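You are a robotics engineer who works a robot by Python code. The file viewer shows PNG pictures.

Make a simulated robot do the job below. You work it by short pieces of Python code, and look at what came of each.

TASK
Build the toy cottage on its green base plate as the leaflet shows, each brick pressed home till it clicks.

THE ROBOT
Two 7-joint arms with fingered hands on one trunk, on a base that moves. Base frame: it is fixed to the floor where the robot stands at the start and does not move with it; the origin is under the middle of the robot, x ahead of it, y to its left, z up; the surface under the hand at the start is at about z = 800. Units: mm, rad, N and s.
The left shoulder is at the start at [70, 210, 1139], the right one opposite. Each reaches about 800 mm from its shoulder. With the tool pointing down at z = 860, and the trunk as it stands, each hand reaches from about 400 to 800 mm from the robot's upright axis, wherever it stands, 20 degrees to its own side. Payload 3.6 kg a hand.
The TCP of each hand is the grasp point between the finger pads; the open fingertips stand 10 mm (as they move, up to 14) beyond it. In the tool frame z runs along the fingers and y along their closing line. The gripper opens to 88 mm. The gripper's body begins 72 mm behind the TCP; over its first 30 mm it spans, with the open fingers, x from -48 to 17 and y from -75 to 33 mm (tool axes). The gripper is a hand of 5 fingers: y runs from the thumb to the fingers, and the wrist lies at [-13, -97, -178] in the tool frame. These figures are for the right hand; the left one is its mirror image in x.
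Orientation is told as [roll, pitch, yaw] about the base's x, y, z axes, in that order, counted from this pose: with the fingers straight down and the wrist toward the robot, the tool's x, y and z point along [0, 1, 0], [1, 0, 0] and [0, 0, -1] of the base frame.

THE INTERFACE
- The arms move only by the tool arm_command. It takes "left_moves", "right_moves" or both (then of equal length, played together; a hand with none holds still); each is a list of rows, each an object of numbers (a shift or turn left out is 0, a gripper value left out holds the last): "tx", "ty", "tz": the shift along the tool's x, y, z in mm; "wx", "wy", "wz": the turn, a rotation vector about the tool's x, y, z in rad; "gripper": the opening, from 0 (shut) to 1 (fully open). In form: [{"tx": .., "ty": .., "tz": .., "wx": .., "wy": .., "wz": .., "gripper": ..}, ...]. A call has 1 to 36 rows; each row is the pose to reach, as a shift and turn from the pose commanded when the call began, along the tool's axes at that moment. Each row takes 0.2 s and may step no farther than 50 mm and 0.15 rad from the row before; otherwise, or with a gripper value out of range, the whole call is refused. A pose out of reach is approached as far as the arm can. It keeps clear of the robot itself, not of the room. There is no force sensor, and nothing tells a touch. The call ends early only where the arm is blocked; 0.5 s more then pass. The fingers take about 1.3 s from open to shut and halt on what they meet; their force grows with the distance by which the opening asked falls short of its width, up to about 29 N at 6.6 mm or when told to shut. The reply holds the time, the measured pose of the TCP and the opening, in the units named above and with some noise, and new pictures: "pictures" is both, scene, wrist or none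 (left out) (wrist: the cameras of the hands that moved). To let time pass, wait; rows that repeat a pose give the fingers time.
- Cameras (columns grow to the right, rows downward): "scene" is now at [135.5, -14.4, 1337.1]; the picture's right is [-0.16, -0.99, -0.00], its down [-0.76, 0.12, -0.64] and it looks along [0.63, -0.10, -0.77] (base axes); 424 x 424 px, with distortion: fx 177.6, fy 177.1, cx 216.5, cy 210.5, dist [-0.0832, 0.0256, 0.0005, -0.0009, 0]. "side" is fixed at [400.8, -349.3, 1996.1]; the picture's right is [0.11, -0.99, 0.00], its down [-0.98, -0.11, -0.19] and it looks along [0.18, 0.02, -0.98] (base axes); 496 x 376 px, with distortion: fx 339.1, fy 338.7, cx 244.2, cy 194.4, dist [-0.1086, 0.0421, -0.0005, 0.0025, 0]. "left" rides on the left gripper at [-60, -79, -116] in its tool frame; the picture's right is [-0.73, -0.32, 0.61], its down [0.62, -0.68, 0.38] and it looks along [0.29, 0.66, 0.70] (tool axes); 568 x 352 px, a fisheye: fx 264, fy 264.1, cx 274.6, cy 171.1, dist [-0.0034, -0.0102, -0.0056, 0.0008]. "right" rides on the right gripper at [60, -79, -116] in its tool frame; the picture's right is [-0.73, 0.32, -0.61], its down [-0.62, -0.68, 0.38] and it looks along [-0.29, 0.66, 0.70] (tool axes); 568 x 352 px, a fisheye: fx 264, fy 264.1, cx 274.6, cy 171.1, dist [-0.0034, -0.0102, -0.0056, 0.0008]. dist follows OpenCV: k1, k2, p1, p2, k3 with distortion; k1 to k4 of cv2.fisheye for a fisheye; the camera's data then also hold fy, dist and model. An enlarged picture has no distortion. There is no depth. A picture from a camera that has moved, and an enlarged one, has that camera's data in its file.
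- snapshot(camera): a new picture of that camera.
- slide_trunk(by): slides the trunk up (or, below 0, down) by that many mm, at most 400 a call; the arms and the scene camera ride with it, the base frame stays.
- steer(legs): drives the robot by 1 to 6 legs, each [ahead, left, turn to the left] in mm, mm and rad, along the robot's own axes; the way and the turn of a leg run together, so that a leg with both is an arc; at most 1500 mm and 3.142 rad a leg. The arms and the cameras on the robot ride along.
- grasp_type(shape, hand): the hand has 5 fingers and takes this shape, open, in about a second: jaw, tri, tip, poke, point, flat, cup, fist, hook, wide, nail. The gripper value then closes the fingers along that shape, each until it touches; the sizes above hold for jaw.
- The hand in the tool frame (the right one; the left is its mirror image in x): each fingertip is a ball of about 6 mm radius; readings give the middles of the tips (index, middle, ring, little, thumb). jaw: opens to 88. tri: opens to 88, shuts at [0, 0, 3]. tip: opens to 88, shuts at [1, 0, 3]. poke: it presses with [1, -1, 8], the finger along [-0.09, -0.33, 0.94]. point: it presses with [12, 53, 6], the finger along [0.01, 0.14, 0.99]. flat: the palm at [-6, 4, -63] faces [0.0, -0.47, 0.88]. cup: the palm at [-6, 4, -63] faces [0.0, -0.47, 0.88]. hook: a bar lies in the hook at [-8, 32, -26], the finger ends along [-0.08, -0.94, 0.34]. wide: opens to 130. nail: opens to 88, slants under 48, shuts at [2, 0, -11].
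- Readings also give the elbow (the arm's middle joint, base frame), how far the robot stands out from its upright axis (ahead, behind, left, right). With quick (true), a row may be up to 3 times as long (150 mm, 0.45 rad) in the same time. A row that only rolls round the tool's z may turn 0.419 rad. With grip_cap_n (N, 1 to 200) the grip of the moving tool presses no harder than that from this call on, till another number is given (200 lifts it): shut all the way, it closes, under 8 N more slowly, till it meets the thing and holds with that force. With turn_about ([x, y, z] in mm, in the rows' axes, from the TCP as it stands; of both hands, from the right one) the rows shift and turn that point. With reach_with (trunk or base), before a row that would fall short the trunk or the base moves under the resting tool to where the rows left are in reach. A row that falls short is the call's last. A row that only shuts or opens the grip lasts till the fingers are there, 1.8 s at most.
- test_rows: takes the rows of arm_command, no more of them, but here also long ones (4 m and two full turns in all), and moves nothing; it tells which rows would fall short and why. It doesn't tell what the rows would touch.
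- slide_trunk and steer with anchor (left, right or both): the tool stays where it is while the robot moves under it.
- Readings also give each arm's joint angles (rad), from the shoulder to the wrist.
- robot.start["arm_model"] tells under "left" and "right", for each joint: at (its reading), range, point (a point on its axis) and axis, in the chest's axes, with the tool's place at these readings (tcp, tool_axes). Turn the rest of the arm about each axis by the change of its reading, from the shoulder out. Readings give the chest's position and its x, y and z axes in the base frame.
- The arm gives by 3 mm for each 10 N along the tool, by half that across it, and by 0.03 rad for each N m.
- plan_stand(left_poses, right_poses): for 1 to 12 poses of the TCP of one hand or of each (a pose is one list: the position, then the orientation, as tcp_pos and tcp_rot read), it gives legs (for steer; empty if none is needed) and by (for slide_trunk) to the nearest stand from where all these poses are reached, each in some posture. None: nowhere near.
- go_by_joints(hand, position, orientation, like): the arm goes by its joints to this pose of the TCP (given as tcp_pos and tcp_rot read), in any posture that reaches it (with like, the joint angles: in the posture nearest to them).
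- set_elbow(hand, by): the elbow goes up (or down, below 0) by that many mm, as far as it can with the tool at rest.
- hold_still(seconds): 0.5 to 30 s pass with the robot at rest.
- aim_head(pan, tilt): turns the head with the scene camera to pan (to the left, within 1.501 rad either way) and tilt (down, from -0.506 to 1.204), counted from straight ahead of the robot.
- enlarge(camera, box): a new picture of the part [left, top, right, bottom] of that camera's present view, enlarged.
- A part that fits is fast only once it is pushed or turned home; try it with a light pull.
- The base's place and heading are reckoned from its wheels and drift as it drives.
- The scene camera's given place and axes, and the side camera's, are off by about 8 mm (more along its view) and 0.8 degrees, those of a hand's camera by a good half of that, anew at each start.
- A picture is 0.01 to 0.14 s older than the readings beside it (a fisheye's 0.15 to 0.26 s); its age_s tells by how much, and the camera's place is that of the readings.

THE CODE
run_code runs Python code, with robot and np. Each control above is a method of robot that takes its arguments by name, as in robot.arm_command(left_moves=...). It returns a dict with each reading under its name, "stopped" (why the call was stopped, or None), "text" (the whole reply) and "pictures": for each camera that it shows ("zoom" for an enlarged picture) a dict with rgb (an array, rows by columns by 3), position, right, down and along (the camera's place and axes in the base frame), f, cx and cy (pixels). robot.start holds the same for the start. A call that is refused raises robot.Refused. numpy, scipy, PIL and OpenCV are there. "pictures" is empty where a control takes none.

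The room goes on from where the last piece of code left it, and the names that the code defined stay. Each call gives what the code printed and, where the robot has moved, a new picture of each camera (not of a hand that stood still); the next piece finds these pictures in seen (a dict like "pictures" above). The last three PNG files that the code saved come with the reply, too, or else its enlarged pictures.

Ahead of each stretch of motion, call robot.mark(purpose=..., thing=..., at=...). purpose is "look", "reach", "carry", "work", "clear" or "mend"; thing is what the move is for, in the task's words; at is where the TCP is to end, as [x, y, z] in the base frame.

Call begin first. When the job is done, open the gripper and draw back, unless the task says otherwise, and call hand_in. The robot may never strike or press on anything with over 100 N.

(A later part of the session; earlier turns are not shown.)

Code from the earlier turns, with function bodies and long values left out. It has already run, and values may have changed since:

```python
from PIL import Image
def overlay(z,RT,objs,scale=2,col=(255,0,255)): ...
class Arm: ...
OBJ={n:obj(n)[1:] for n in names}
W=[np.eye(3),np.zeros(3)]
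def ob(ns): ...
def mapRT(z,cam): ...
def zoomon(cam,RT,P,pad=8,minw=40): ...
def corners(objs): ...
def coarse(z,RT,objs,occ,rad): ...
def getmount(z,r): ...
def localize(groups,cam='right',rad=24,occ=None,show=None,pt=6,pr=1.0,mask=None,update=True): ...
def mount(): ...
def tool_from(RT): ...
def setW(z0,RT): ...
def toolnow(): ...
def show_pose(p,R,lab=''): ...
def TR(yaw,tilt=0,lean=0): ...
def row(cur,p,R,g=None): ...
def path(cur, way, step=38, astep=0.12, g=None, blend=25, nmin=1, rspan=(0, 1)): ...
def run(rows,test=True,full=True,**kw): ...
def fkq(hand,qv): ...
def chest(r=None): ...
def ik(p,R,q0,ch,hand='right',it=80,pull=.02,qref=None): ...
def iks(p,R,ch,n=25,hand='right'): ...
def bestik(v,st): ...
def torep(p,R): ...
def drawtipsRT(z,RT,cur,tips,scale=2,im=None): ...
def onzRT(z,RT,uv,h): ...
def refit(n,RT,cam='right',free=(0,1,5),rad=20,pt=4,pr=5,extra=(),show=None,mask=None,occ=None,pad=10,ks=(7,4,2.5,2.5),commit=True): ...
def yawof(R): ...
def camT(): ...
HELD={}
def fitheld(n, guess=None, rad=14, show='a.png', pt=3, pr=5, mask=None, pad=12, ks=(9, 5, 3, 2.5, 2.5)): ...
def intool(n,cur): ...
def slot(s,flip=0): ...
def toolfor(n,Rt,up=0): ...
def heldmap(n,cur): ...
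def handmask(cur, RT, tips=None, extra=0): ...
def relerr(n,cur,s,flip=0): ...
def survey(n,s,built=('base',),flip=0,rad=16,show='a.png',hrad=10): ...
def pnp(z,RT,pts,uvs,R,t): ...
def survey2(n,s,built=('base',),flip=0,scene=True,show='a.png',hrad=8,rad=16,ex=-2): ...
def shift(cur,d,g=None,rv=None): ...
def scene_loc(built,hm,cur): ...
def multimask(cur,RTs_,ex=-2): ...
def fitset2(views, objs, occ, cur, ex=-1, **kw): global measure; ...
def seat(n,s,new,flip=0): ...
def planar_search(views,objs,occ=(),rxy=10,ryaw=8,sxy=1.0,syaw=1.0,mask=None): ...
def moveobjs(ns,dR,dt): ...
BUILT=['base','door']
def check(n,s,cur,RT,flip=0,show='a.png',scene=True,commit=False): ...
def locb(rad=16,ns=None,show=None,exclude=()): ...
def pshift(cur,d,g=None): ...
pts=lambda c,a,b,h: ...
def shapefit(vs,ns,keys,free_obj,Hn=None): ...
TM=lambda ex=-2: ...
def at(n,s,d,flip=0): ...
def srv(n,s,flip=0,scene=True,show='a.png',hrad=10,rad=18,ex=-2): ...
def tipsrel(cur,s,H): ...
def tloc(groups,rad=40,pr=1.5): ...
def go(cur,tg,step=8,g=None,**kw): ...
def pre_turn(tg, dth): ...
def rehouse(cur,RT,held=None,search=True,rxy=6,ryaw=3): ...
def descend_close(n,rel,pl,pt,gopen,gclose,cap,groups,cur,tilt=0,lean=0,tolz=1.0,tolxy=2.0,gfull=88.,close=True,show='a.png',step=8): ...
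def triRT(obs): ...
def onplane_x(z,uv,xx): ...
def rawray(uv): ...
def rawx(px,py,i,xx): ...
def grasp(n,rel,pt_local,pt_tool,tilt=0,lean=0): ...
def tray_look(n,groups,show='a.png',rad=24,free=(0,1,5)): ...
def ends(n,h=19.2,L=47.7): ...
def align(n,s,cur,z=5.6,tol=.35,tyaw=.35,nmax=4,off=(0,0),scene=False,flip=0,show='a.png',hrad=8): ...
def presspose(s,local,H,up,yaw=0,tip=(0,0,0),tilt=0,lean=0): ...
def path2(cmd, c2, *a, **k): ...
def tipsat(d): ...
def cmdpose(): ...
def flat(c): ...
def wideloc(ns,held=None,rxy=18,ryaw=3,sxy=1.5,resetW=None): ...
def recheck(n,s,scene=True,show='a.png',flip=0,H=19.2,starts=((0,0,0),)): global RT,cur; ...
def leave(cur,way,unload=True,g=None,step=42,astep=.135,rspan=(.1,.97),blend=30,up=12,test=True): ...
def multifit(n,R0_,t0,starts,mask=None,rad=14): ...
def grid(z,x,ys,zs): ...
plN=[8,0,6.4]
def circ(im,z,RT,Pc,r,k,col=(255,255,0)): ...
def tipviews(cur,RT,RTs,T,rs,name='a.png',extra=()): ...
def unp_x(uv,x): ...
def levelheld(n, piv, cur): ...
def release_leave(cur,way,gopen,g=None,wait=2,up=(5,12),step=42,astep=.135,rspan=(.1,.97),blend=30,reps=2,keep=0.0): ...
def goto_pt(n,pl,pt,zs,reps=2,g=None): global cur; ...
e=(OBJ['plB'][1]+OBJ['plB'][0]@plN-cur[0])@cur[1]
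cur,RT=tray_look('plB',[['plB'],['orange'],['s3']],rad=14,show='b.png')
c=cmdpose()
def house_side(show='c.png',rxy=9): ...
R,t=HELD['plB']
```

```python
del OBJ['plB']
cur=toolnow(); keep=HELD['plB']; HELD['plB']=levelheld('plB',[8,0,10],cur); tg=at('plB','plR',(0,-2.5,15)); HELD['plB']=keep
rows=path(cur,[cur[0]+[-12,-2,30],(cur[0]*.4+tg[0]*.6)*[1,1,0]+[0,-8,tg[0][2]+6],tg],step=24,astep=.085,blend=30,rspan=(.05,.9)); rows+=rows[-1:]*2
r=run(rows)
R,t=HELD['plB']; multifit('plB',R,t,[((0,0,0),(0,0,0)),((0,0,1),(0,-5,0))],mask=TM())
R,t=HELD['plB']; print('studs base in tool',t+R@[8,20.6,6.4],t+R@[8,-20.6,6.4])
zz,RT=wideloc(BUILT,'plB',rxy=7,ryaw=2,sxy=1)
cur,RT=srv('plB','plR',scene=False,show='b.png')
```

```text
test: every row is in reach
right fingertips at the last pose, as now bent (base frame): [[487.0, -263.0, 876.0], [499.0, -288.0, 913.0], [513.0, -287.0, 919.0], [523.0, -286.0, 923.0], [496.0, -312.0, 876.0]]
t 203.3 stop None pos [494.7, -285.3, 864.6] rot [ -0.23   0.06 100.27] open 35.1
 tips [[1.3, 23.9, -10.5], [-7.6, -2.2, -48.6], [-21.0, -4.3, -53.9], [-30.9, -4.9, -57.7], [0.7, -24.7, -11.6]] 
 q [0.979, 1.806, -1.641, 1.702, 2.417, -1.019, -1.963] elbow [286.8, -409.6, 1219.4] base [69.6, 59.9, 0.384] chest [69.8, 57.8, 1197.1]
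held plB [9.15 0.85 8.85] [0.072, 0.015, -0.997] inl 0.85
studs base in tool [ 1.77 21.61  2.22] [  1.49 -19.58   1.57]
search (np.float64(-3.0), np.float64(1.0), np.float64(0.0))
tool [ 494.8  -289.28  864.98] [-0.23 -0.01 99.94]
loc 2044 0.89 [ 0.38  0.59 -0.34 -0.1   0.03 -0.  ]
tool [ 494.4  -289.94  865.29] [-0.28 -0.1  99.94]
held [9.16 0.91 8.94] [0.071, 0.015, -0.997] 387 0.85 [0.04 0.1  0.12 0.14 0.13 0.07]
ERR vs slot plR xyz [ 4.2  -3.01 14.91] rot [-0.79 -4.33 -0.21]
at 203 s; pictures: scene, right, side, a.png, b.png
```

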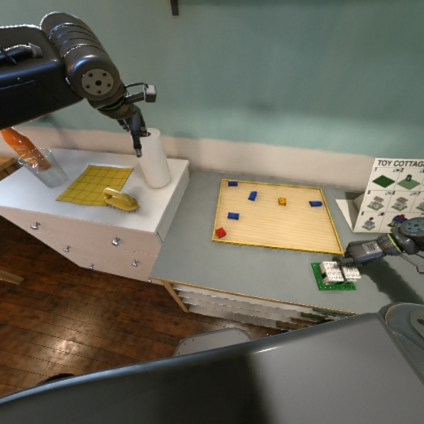

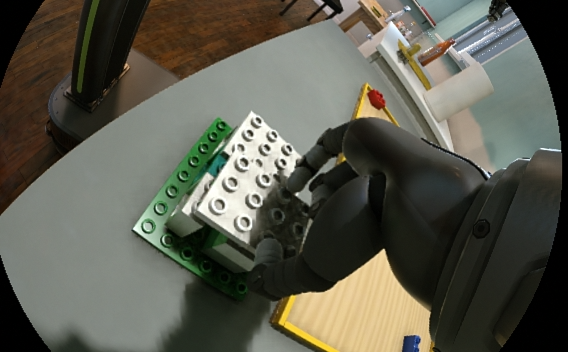

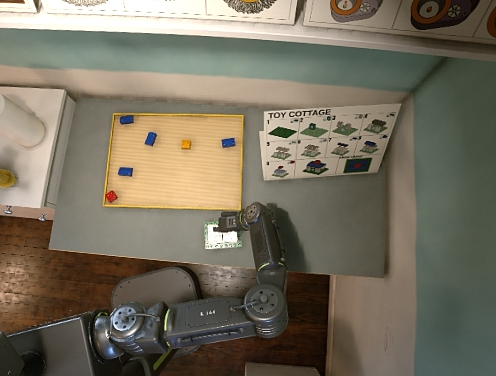

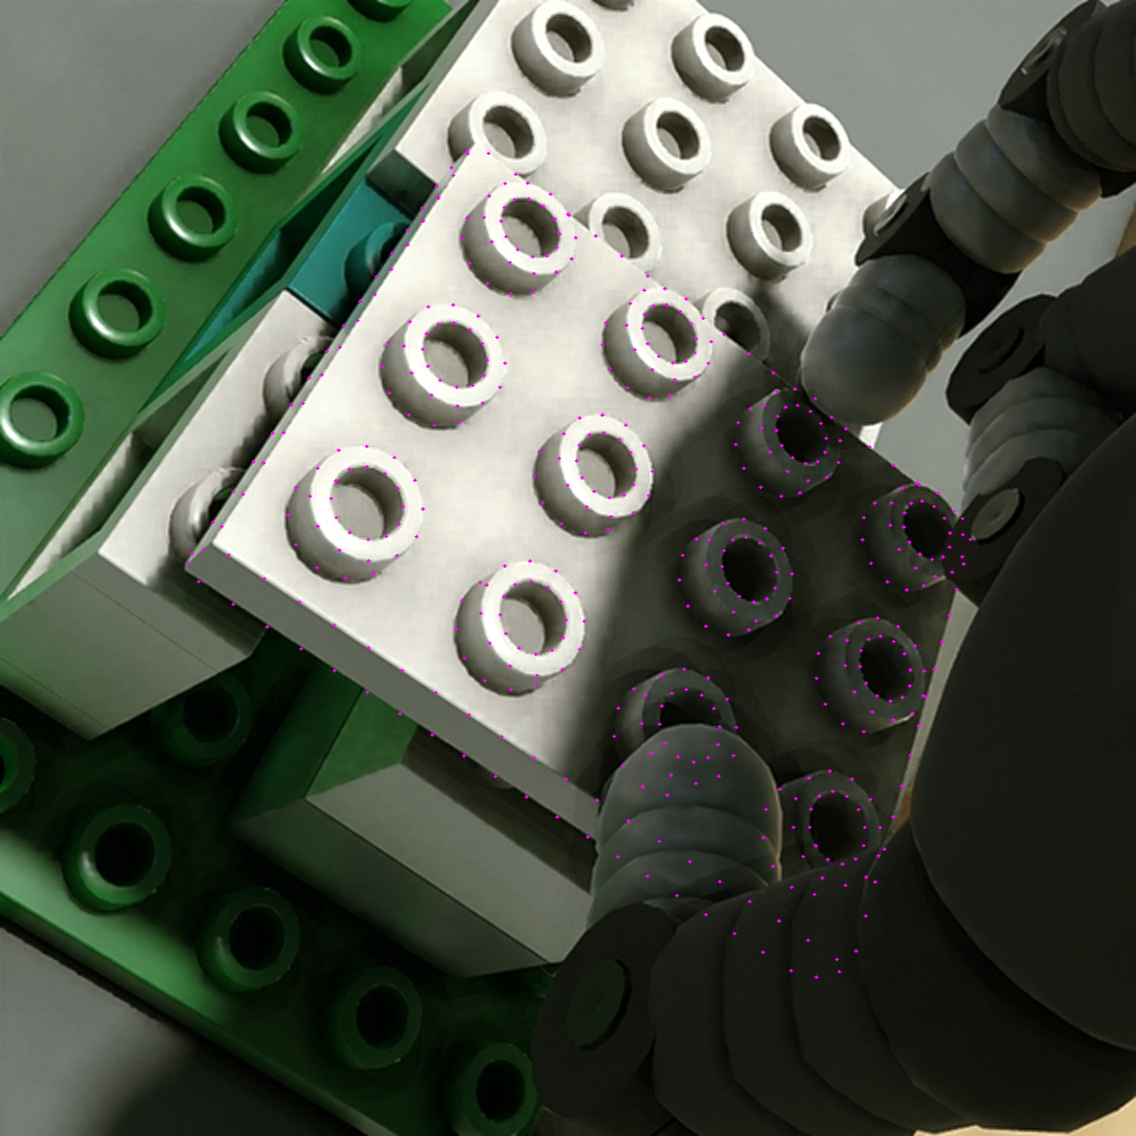

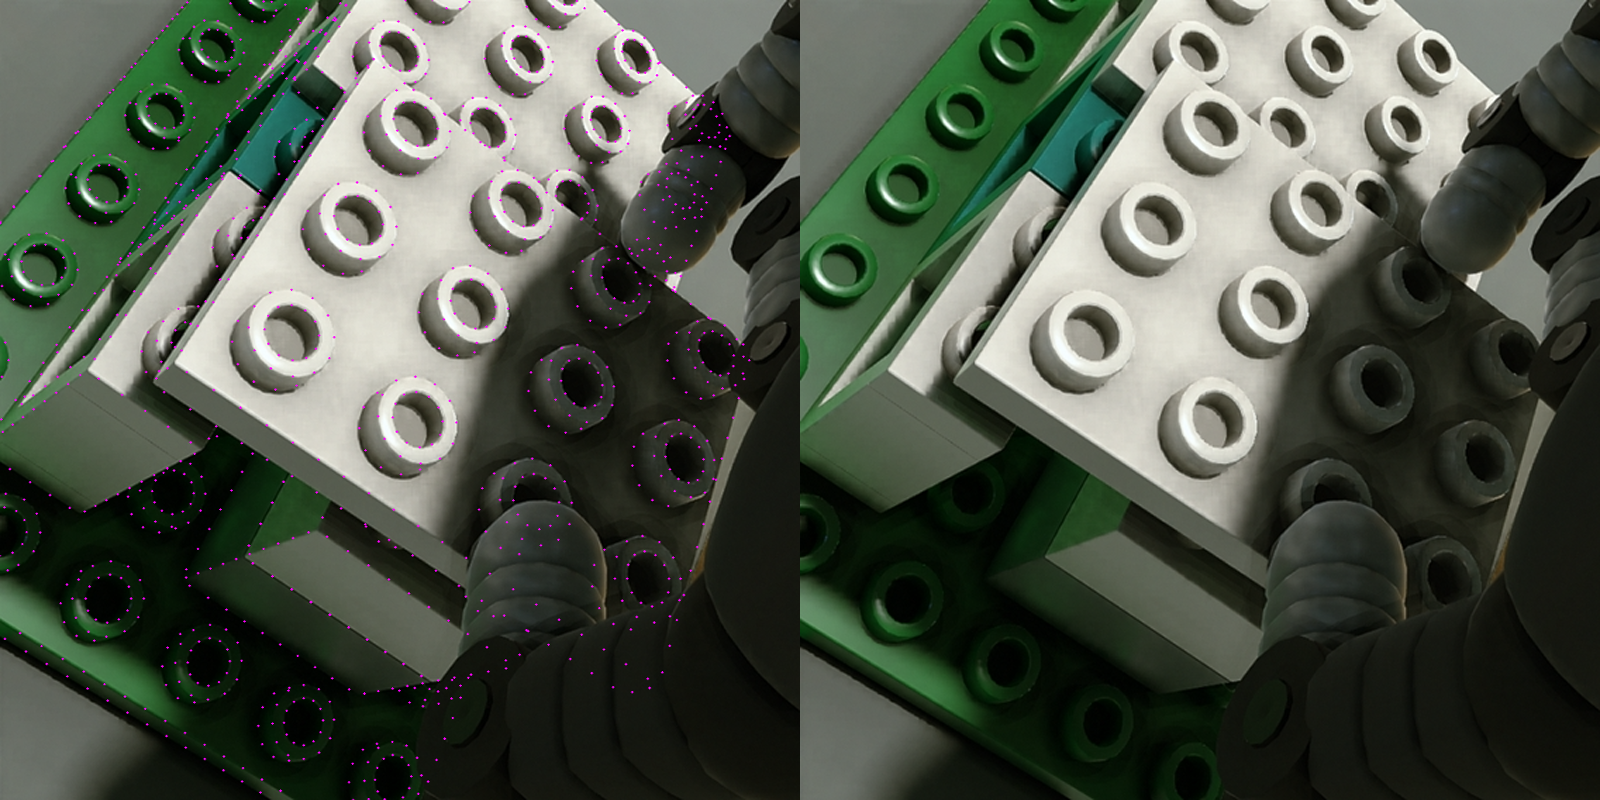

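```python
keep=HELD['plB']; HELD['plB']=levelheld('plB',[8,0,10],cur)
tg=at('plB','plR',(0.3,-1.0,4.6)); tg=(tg[0],cur[1]) if False else tg
rows=[row(cur,tg[0]+[1,0,7.5],tg[1]),row(cur,tg[0]+[0,0,4],tg[1]),row(cur,tg[0]+[0,0,1.5],tg[1]),row(cur,*tg),row(cur,*tg),row(cur,*tg)]
r=run(rows,test=False)
R,t=HELD['plB']; multifit('plB',R,t,[((0,0,0),(0,0,0)),((0,0,-1),(0,0,0)),((0,0,.5),(0,-3,0))],mask=TM())
cur,RT=srv('plB','plR',scene=True,show='b.png')
```

```text
t 204.6 stop None pos [489.5, -286.5, 853.7] rot [ -0.11  -0.06 100.15] open 35.1
 tips [[1.3, 23.9, -10.5], [-7.6, -2.2, -48.6], [-21.0, -4.3, -53.9], [-30.9, -4.9, -57.7], [0.7, -24.7, -11.6]] 
 q [0.97, 1.794, -1.667, 1.695, 2.431, -0.991, -1.99] elbow [292.9, -408.8, 1219.7] base [69.6, 59.9, 0.384] chest [69.7, 57.8, 1197.1]
held plB [9.63 1.04 8.68] [0.023, 0.014, -1.0] inl 0.89
loc 1838 0.88 [ 1.16 -2.07 -0.01 -0.13 -0.14  0.01]
tool [ 489.88 -289.17  854.9 ] [-0.15 -0.13 99.91]
scene 1891 0.93
held [9.9  0.59 8.11] [0.016, 0.017, -1.0] 763 0.83 [0.02 0.02 0.03 0.09 0.09 0.05]
ERR vs slot plR xyz [-0.87 -1.73  5.37] rot [-0.87 -1.06 -0.05]
at 205 s; pictures: scene, right, side, a.png, b.png
```

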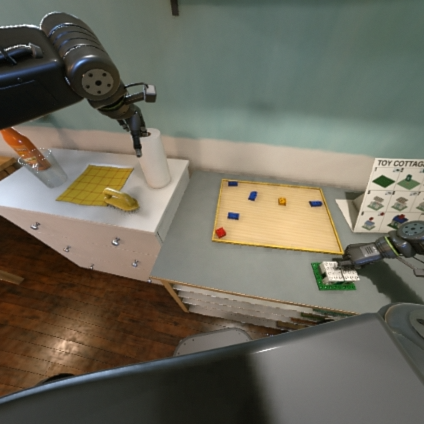

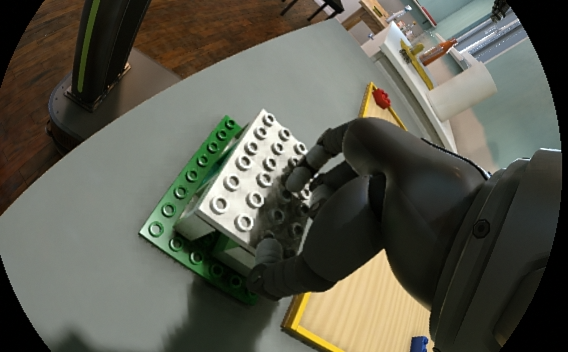

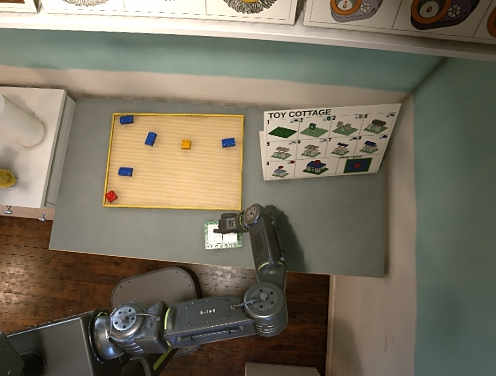

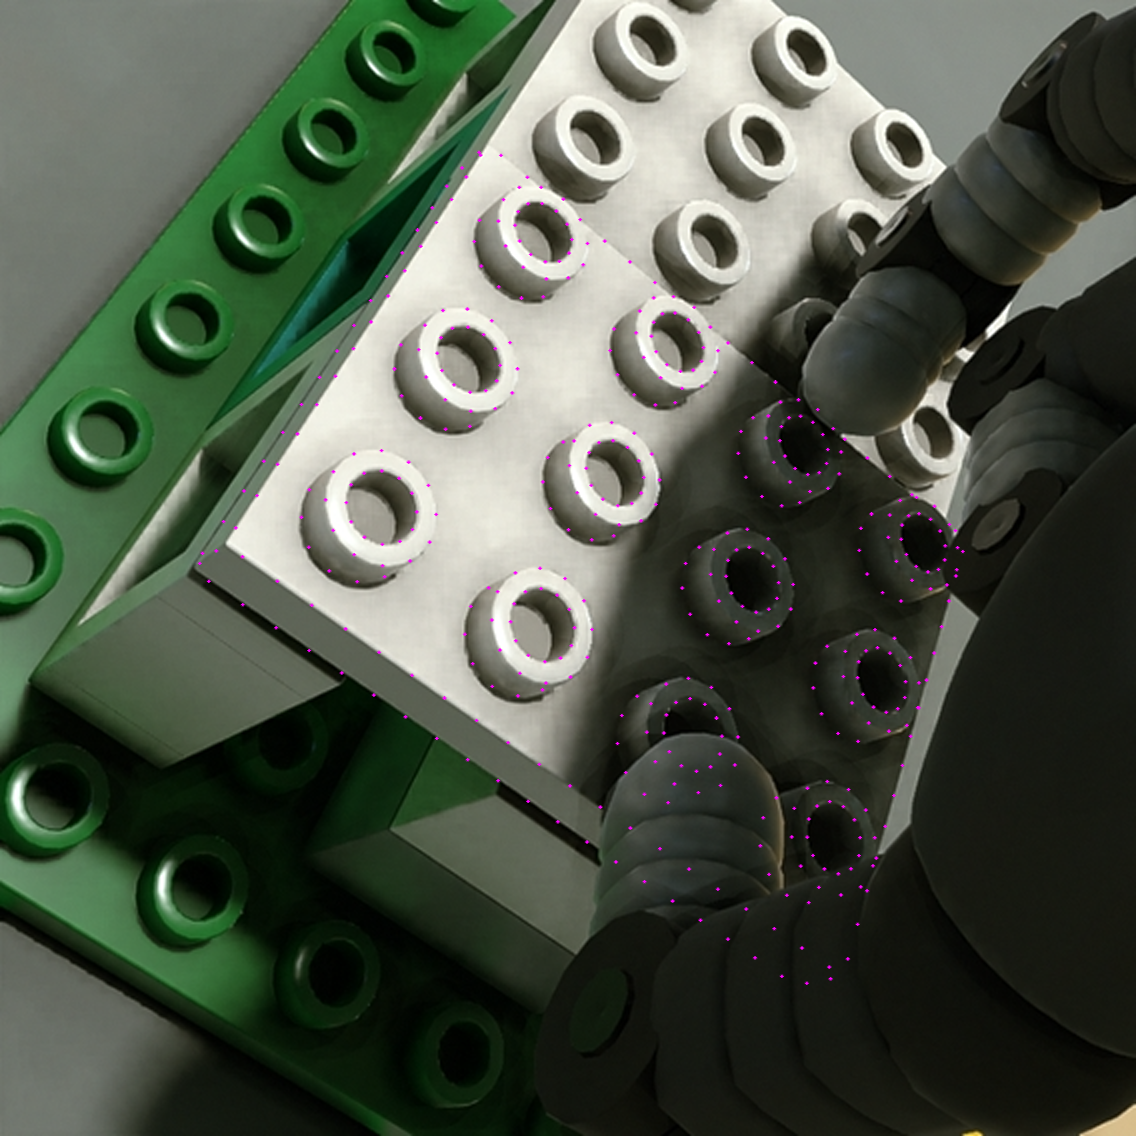

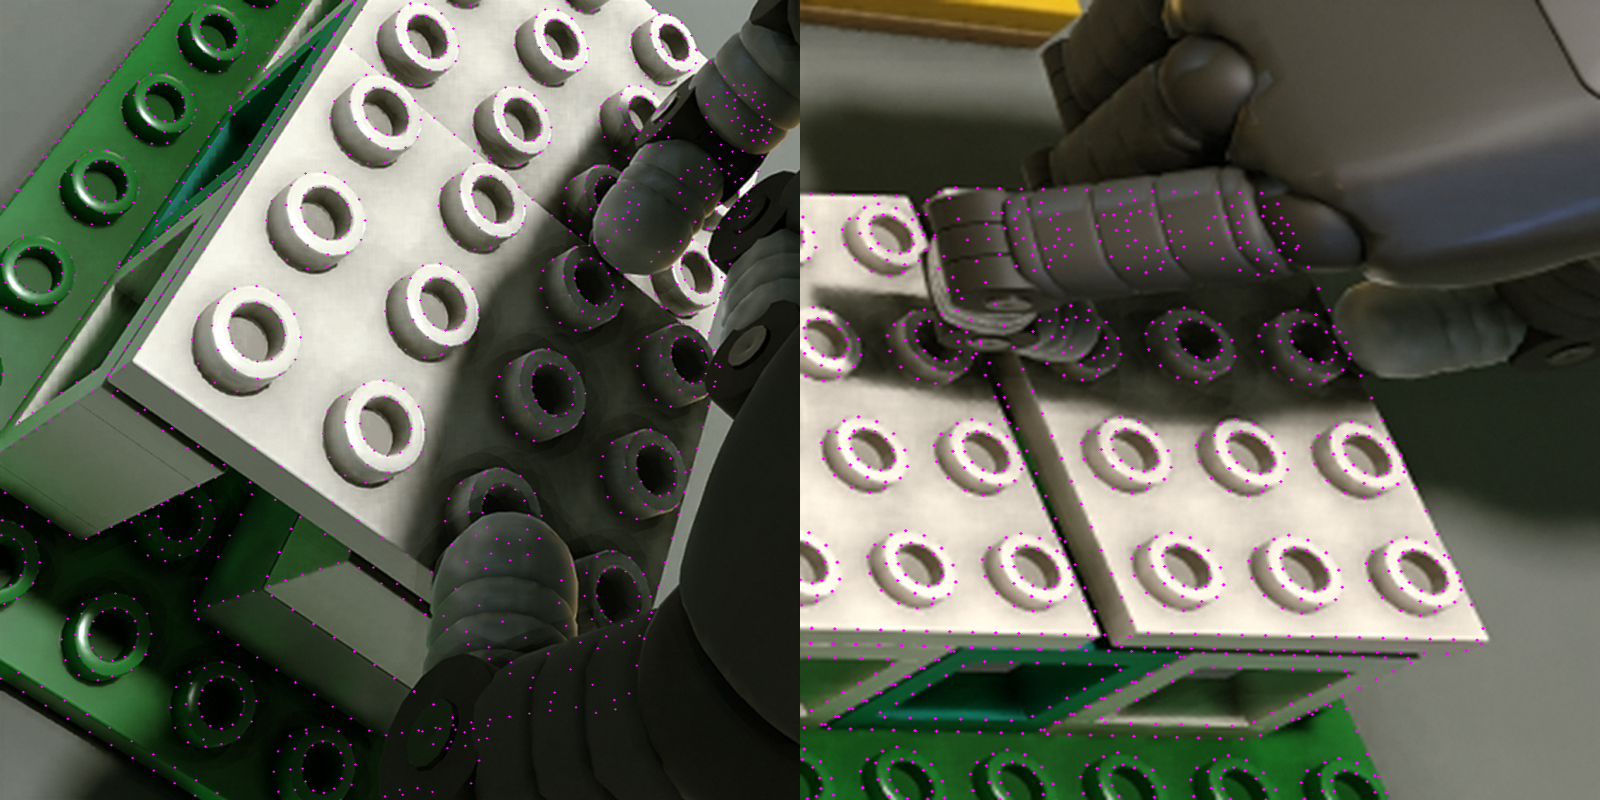

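```python
r=run([pshift(cur,[.8,1.3,-.6]),pshift(cur,[1.1,2.1,-1.4]),pshift(cur,[1.1,2.2,-2.6]),pshift(cur,[1.1,2.2,-3.2]),pshift(cur,[1.1,2.2,-3.2])],test=False,full=False)
R,t=HELD['plB']; multifit('plB',R,t,[((0,0,0),(0,0,0)),((0,0,-1.2),(0,1,0))],mask=TM())
cur,RT=srv('plB','plR',scene=True,show='b.png')
```

```text
t 205.7 stop None pos [487.6, -284.6, 853.2] rot [ -0.11  -0.29 100.27] open 35.6
held plB [10.05  0.81  8.  ] [0.005, 0.009, -1.0] inl 0.89
loc 1872 0.88 [-0.73  1.03 -0.15  0.07  0.05  0.04]
tool [ 489.56 -287.99  853.44] [-0.15 -0.18 99.92]
scene 1951 0.91
held [10.12  0.67  7.82] [0.003, 0.009, -1.0] 740 0.84 [0.02 0.02 0.03 0.09 0.09 0.05]
ERR vs slot plR xyz [-1.17 -0.42  4.21] rot [-0.33 -0.34 -0.99]
at 206 s; pictures: scene, side, a.png, b.png
```

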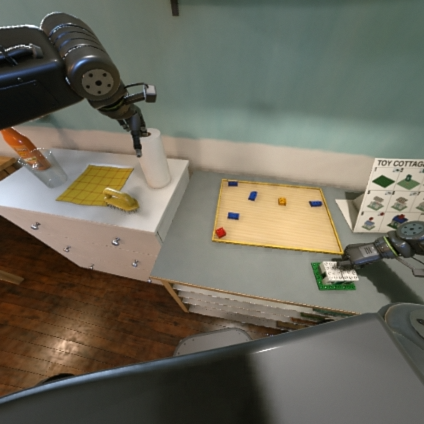

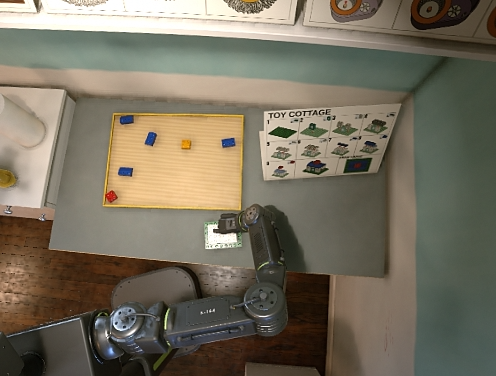

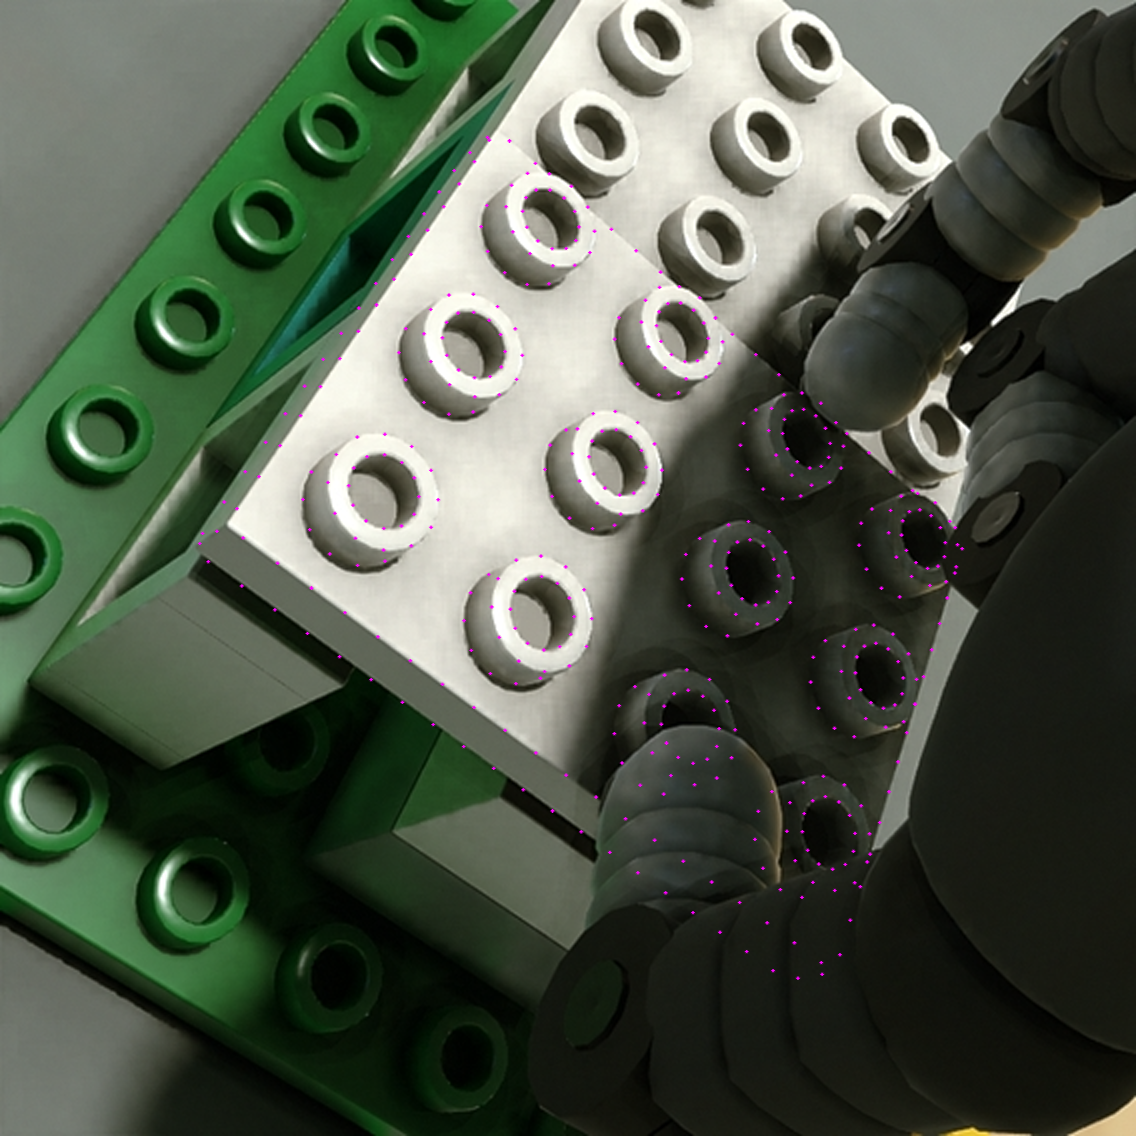

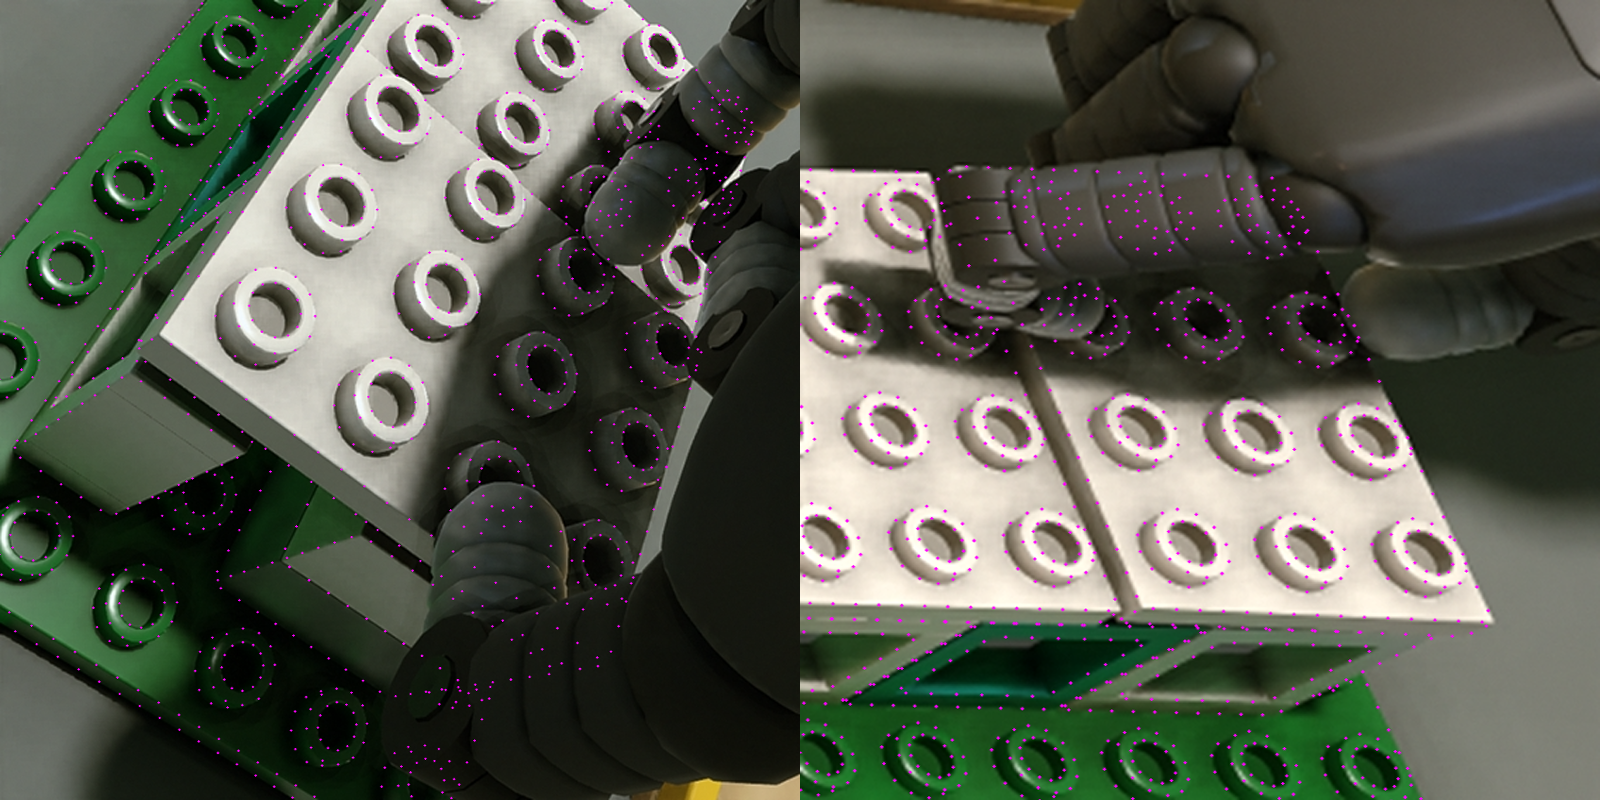

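```python
Rb=OBJ['base'][0]
rows=[shift(cur,Rb@np.array(d),rv=[0,0,a]) for d,a in (([.8,.3,1.],.5),([1.6,.6,.8],1.),([2.,.7,.3],1.),([2.,.7,.3],1.),([2.,.7,.3],1.))]
r=run(rows,test=False,full=False)
cur,RT=srv('plB','plR',scene=True,show='b.png')
```

```text
t 206.8 stop None pos [490.0, -283.2, 853.2] rot [ -0.06   0.   101.41] open 34.9
loc 1922 0.88 [ 1.06  1.95 -0.6  -0.05 -0.02 -0.46]
tool [ 491.42 -287.31  852.99] [ -0.11   0.06 101.5 ]
scene 1916 0.91
held [10.85  1.    7.91] [-0.01, 0.026, -1.0] 755 0.86 [0.02 0.02 0.03 0.09 0.09 0.05]
ERR vs slot plR xyz [ 0.02 -0.09  3.66] rot [-1.54  0.45 -0.02]
at 207 s; pictures: scene, side, b.png
```

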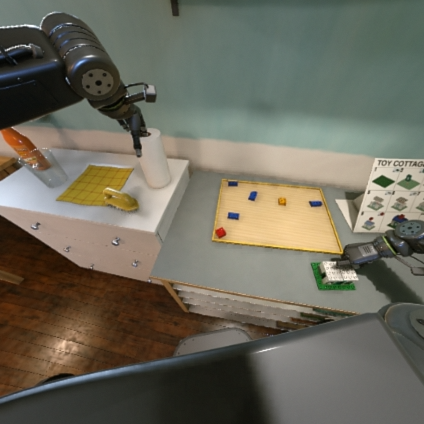

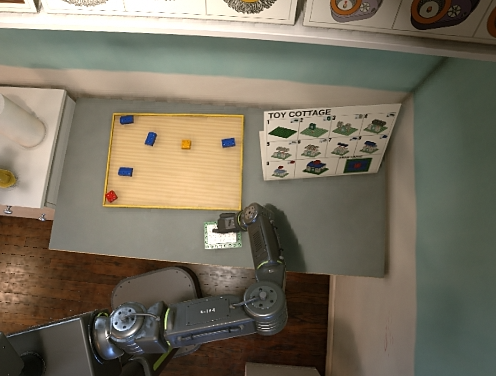

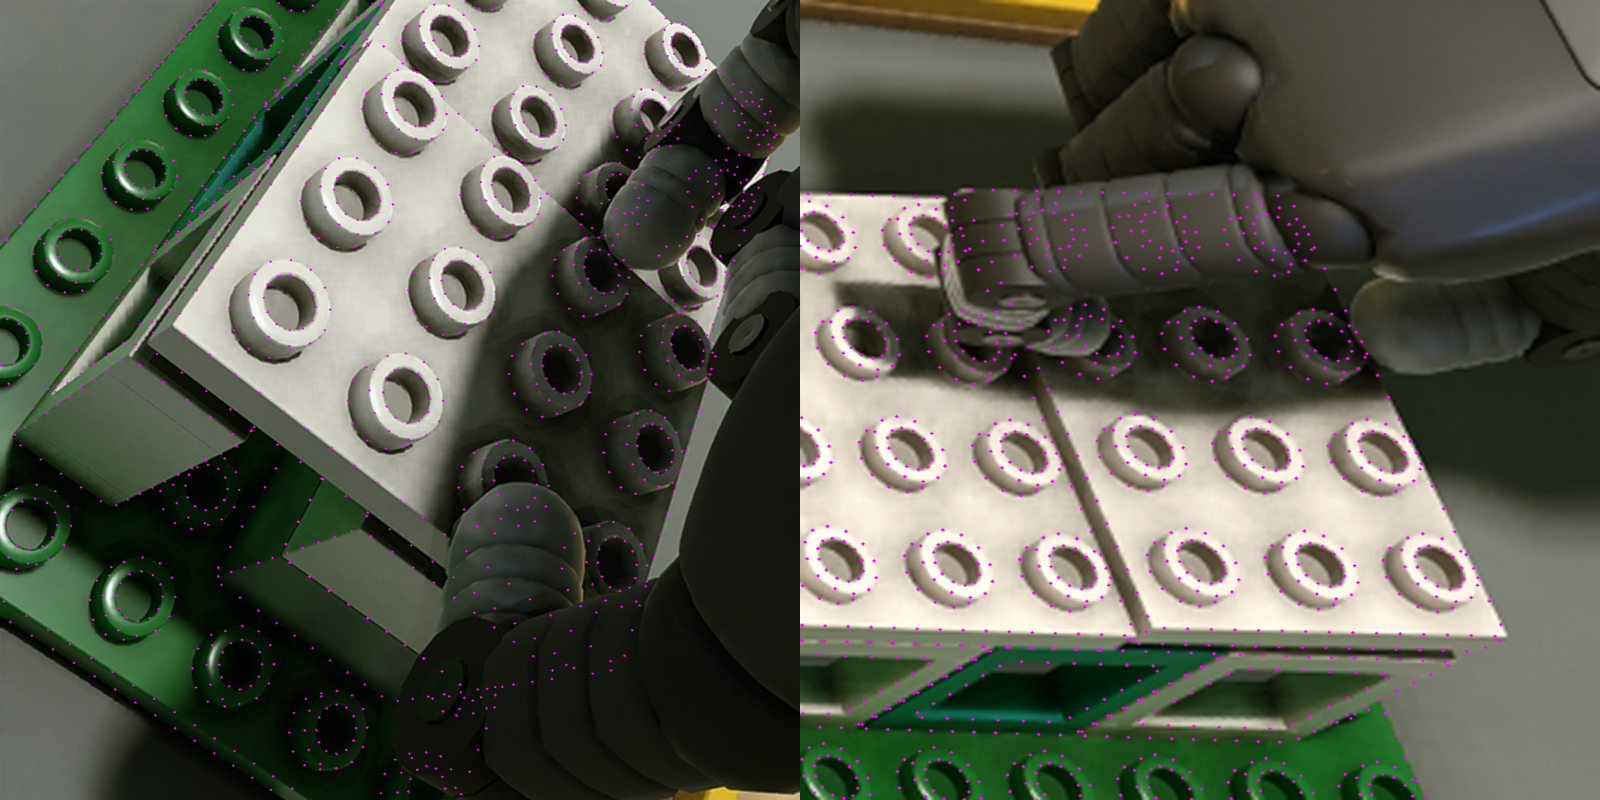

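```python
OBJ['plB']=heldmap('plB',cur)[1:]; BUILT.append('plB')
robot.mark(purpose='work',thing='second white 3x4 plate',at=[488,-284,850])
g=43/88; g2=21/88
rows=[pshift(cur,[0,0,1.2],g),pshift(cur,[0,0,1.2],g),pshift(cur,[-1,0,5],g),pshift(cur,[-2.5,0,8],g),pshift(cur,[-2.5,0,8],g2),pshift(cur,[-2.5,0,8],g2),pshift(cur,[-2.5,0,7],g2)]
r=run(rows,test=False,grip_cap_n=200)
recheck('plB','plR',starts=[(3.5,0,0)],H=6.4); c=cmdpose(); show_pose(*c,'cmd')
```

```text
t 209.7 stop None pos [488.3, -282.9, 858.2] rot [ -0.06   0.11 101.41] open 22.1
 tips [[1.6, 17.3, -11.1], [-7.4, -2.4, -39.5], [-21.5, -5.1, -46.1], [-30.1, -7.2, -51.5], [1.5, -16.8, -11.7]] 
 q [0.969, 1.801, -1.649, 1.717, 2.407, -1.0, -1.972] elbow [289.6, -409.3, 1220.6] base [69.6, 59.9, 0.384] chest [70.5, 58.1, 1196.8]
loc {'n': 1181, 'inl': 0.9, 'v': array([-1.39, -0.97, -0.15, -0.03,  0.  , -0.  ]), 'sd': array([0.02, 0.04, 0.06, 0.07, 0.05, 0.03])}
tool [ 489.38 -287.02  859.42] [ -0.15   0.12 101.44]
 start (3.5, 0, 0) 738 0.86 SEAT plB xyz [-0.01 -0.1   3.67] rot [-1.53  0.44 -0.02]
tips rel. top [[7.0, 17.0, 22.7], [16.2, -2.5, 51.1], [7.6, -17.0, 23.4]]
cmd [ 489.7  -286.6   858.41] [ -0.38  -0.23 101.83]
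at 210 s; pictures: scene, right, side, a.png
```

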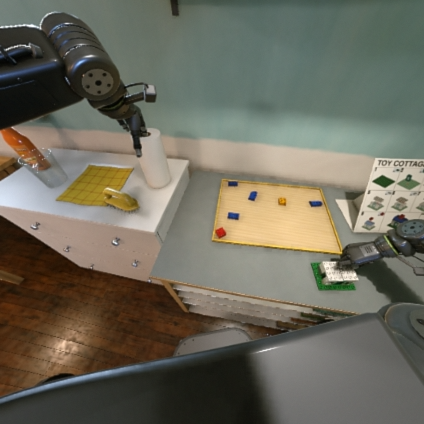

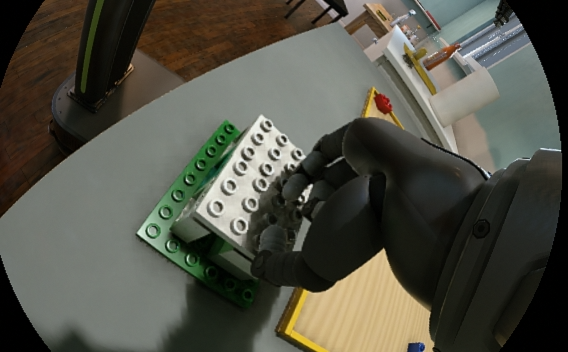

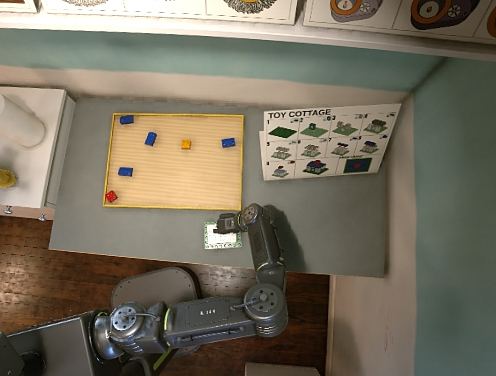

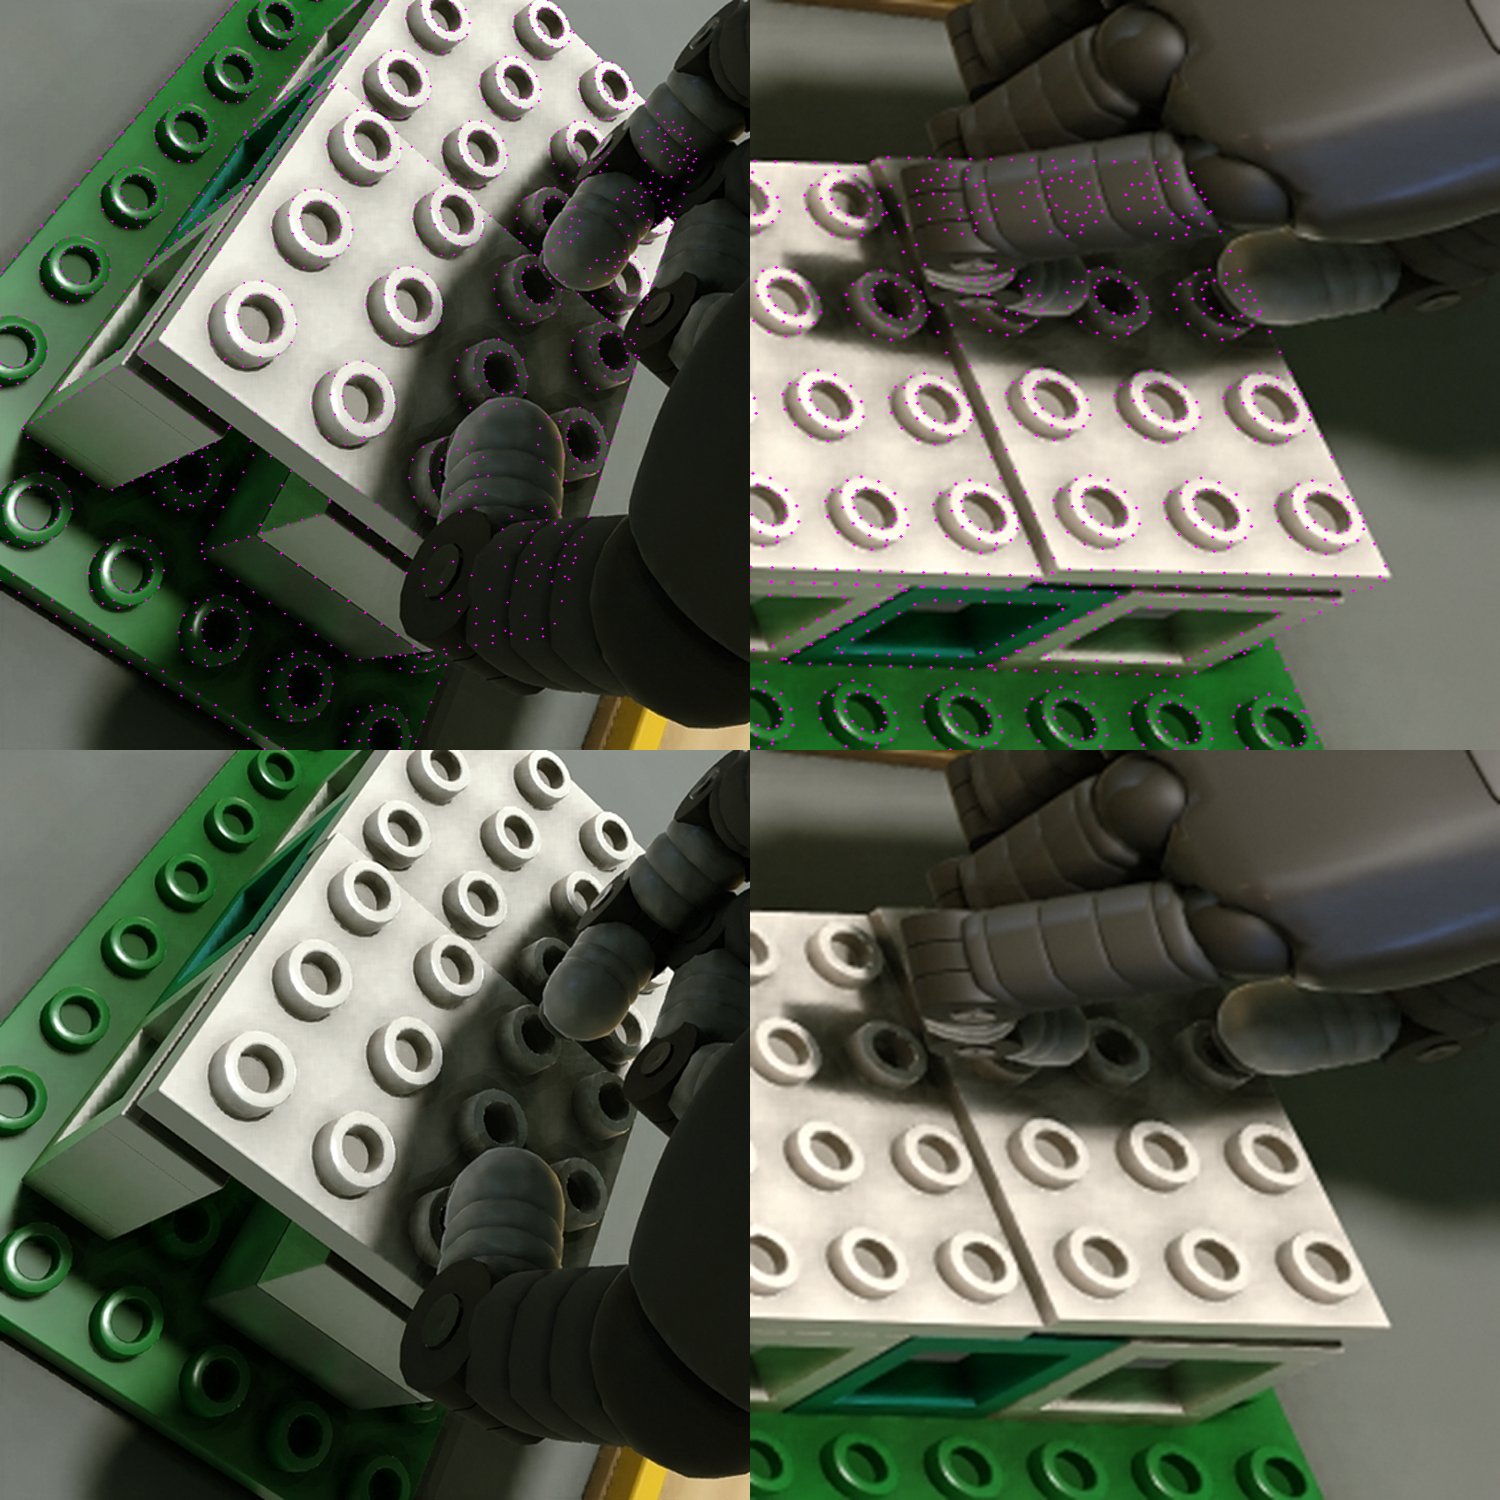

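```python
r=run([pshift(cur,[-.2*max(0,z-6),0,-z]) for z in (4.5,8,11.5,15,18.5,22,22)],test=False)
recheck('plB','plR',starts=[(0,0,0),(1.8,0,3)],H=6.4); c=cmdpose(); show_pose(*c,'cmd')
```

```text
t 211.6 stop None pos [486.1, -278.7, 846.0] rot [ -0.23  -0.06 101.3 ] open 20.1
 tips [[2.8, 12.4, -15.8], [-7.0, -2.9, -45.9], [-21.6, -5.8, -51.8], [-30.3, -5.4, -56.8], [1.8, -10.9, -16.1]] 
 q [0.958, 1.77, -1.681, 1.688, 2.435, -0.974, -2.012] elbow [298.8, -404.8, 1213.6] base [69.6, 59.9, 0.384] chest [66.4, 62.0, 1197.8]
loc {'n': 1114, 'inl': 0.91, 'v': array([ 1.02,  0.34,  1.45,  0.19, -0.06,  0.08]), 'sd': array([0.02, 0.04, 0.06, 0.07, 0.06, 0.03])}
tool [ 487.78 -283.69  846.68] [ -0.27   0.   101.35]
 start (0, 0, 0) 604 0.85 SEAT plB xyz [-0.03 -0.14  0.36] rot [-0.77 -0.06 -0.02]
 start (1.8, 0, 3) 582 0.79 SEAT plB xyz [-0.08 -0.07  0.34] rot [-0.5   0.15 -0.03]
tips rel. top [[4.9, 15.7, 14.7], [14.8, 0.5, 44.8], [6.2, -7.6, 15.0]]
cmd [ 485.79 -287.39  834.71] [ -0.43  -0.06 101.75]
at 212 s; pictures: scene, right, left, side, a.png
```

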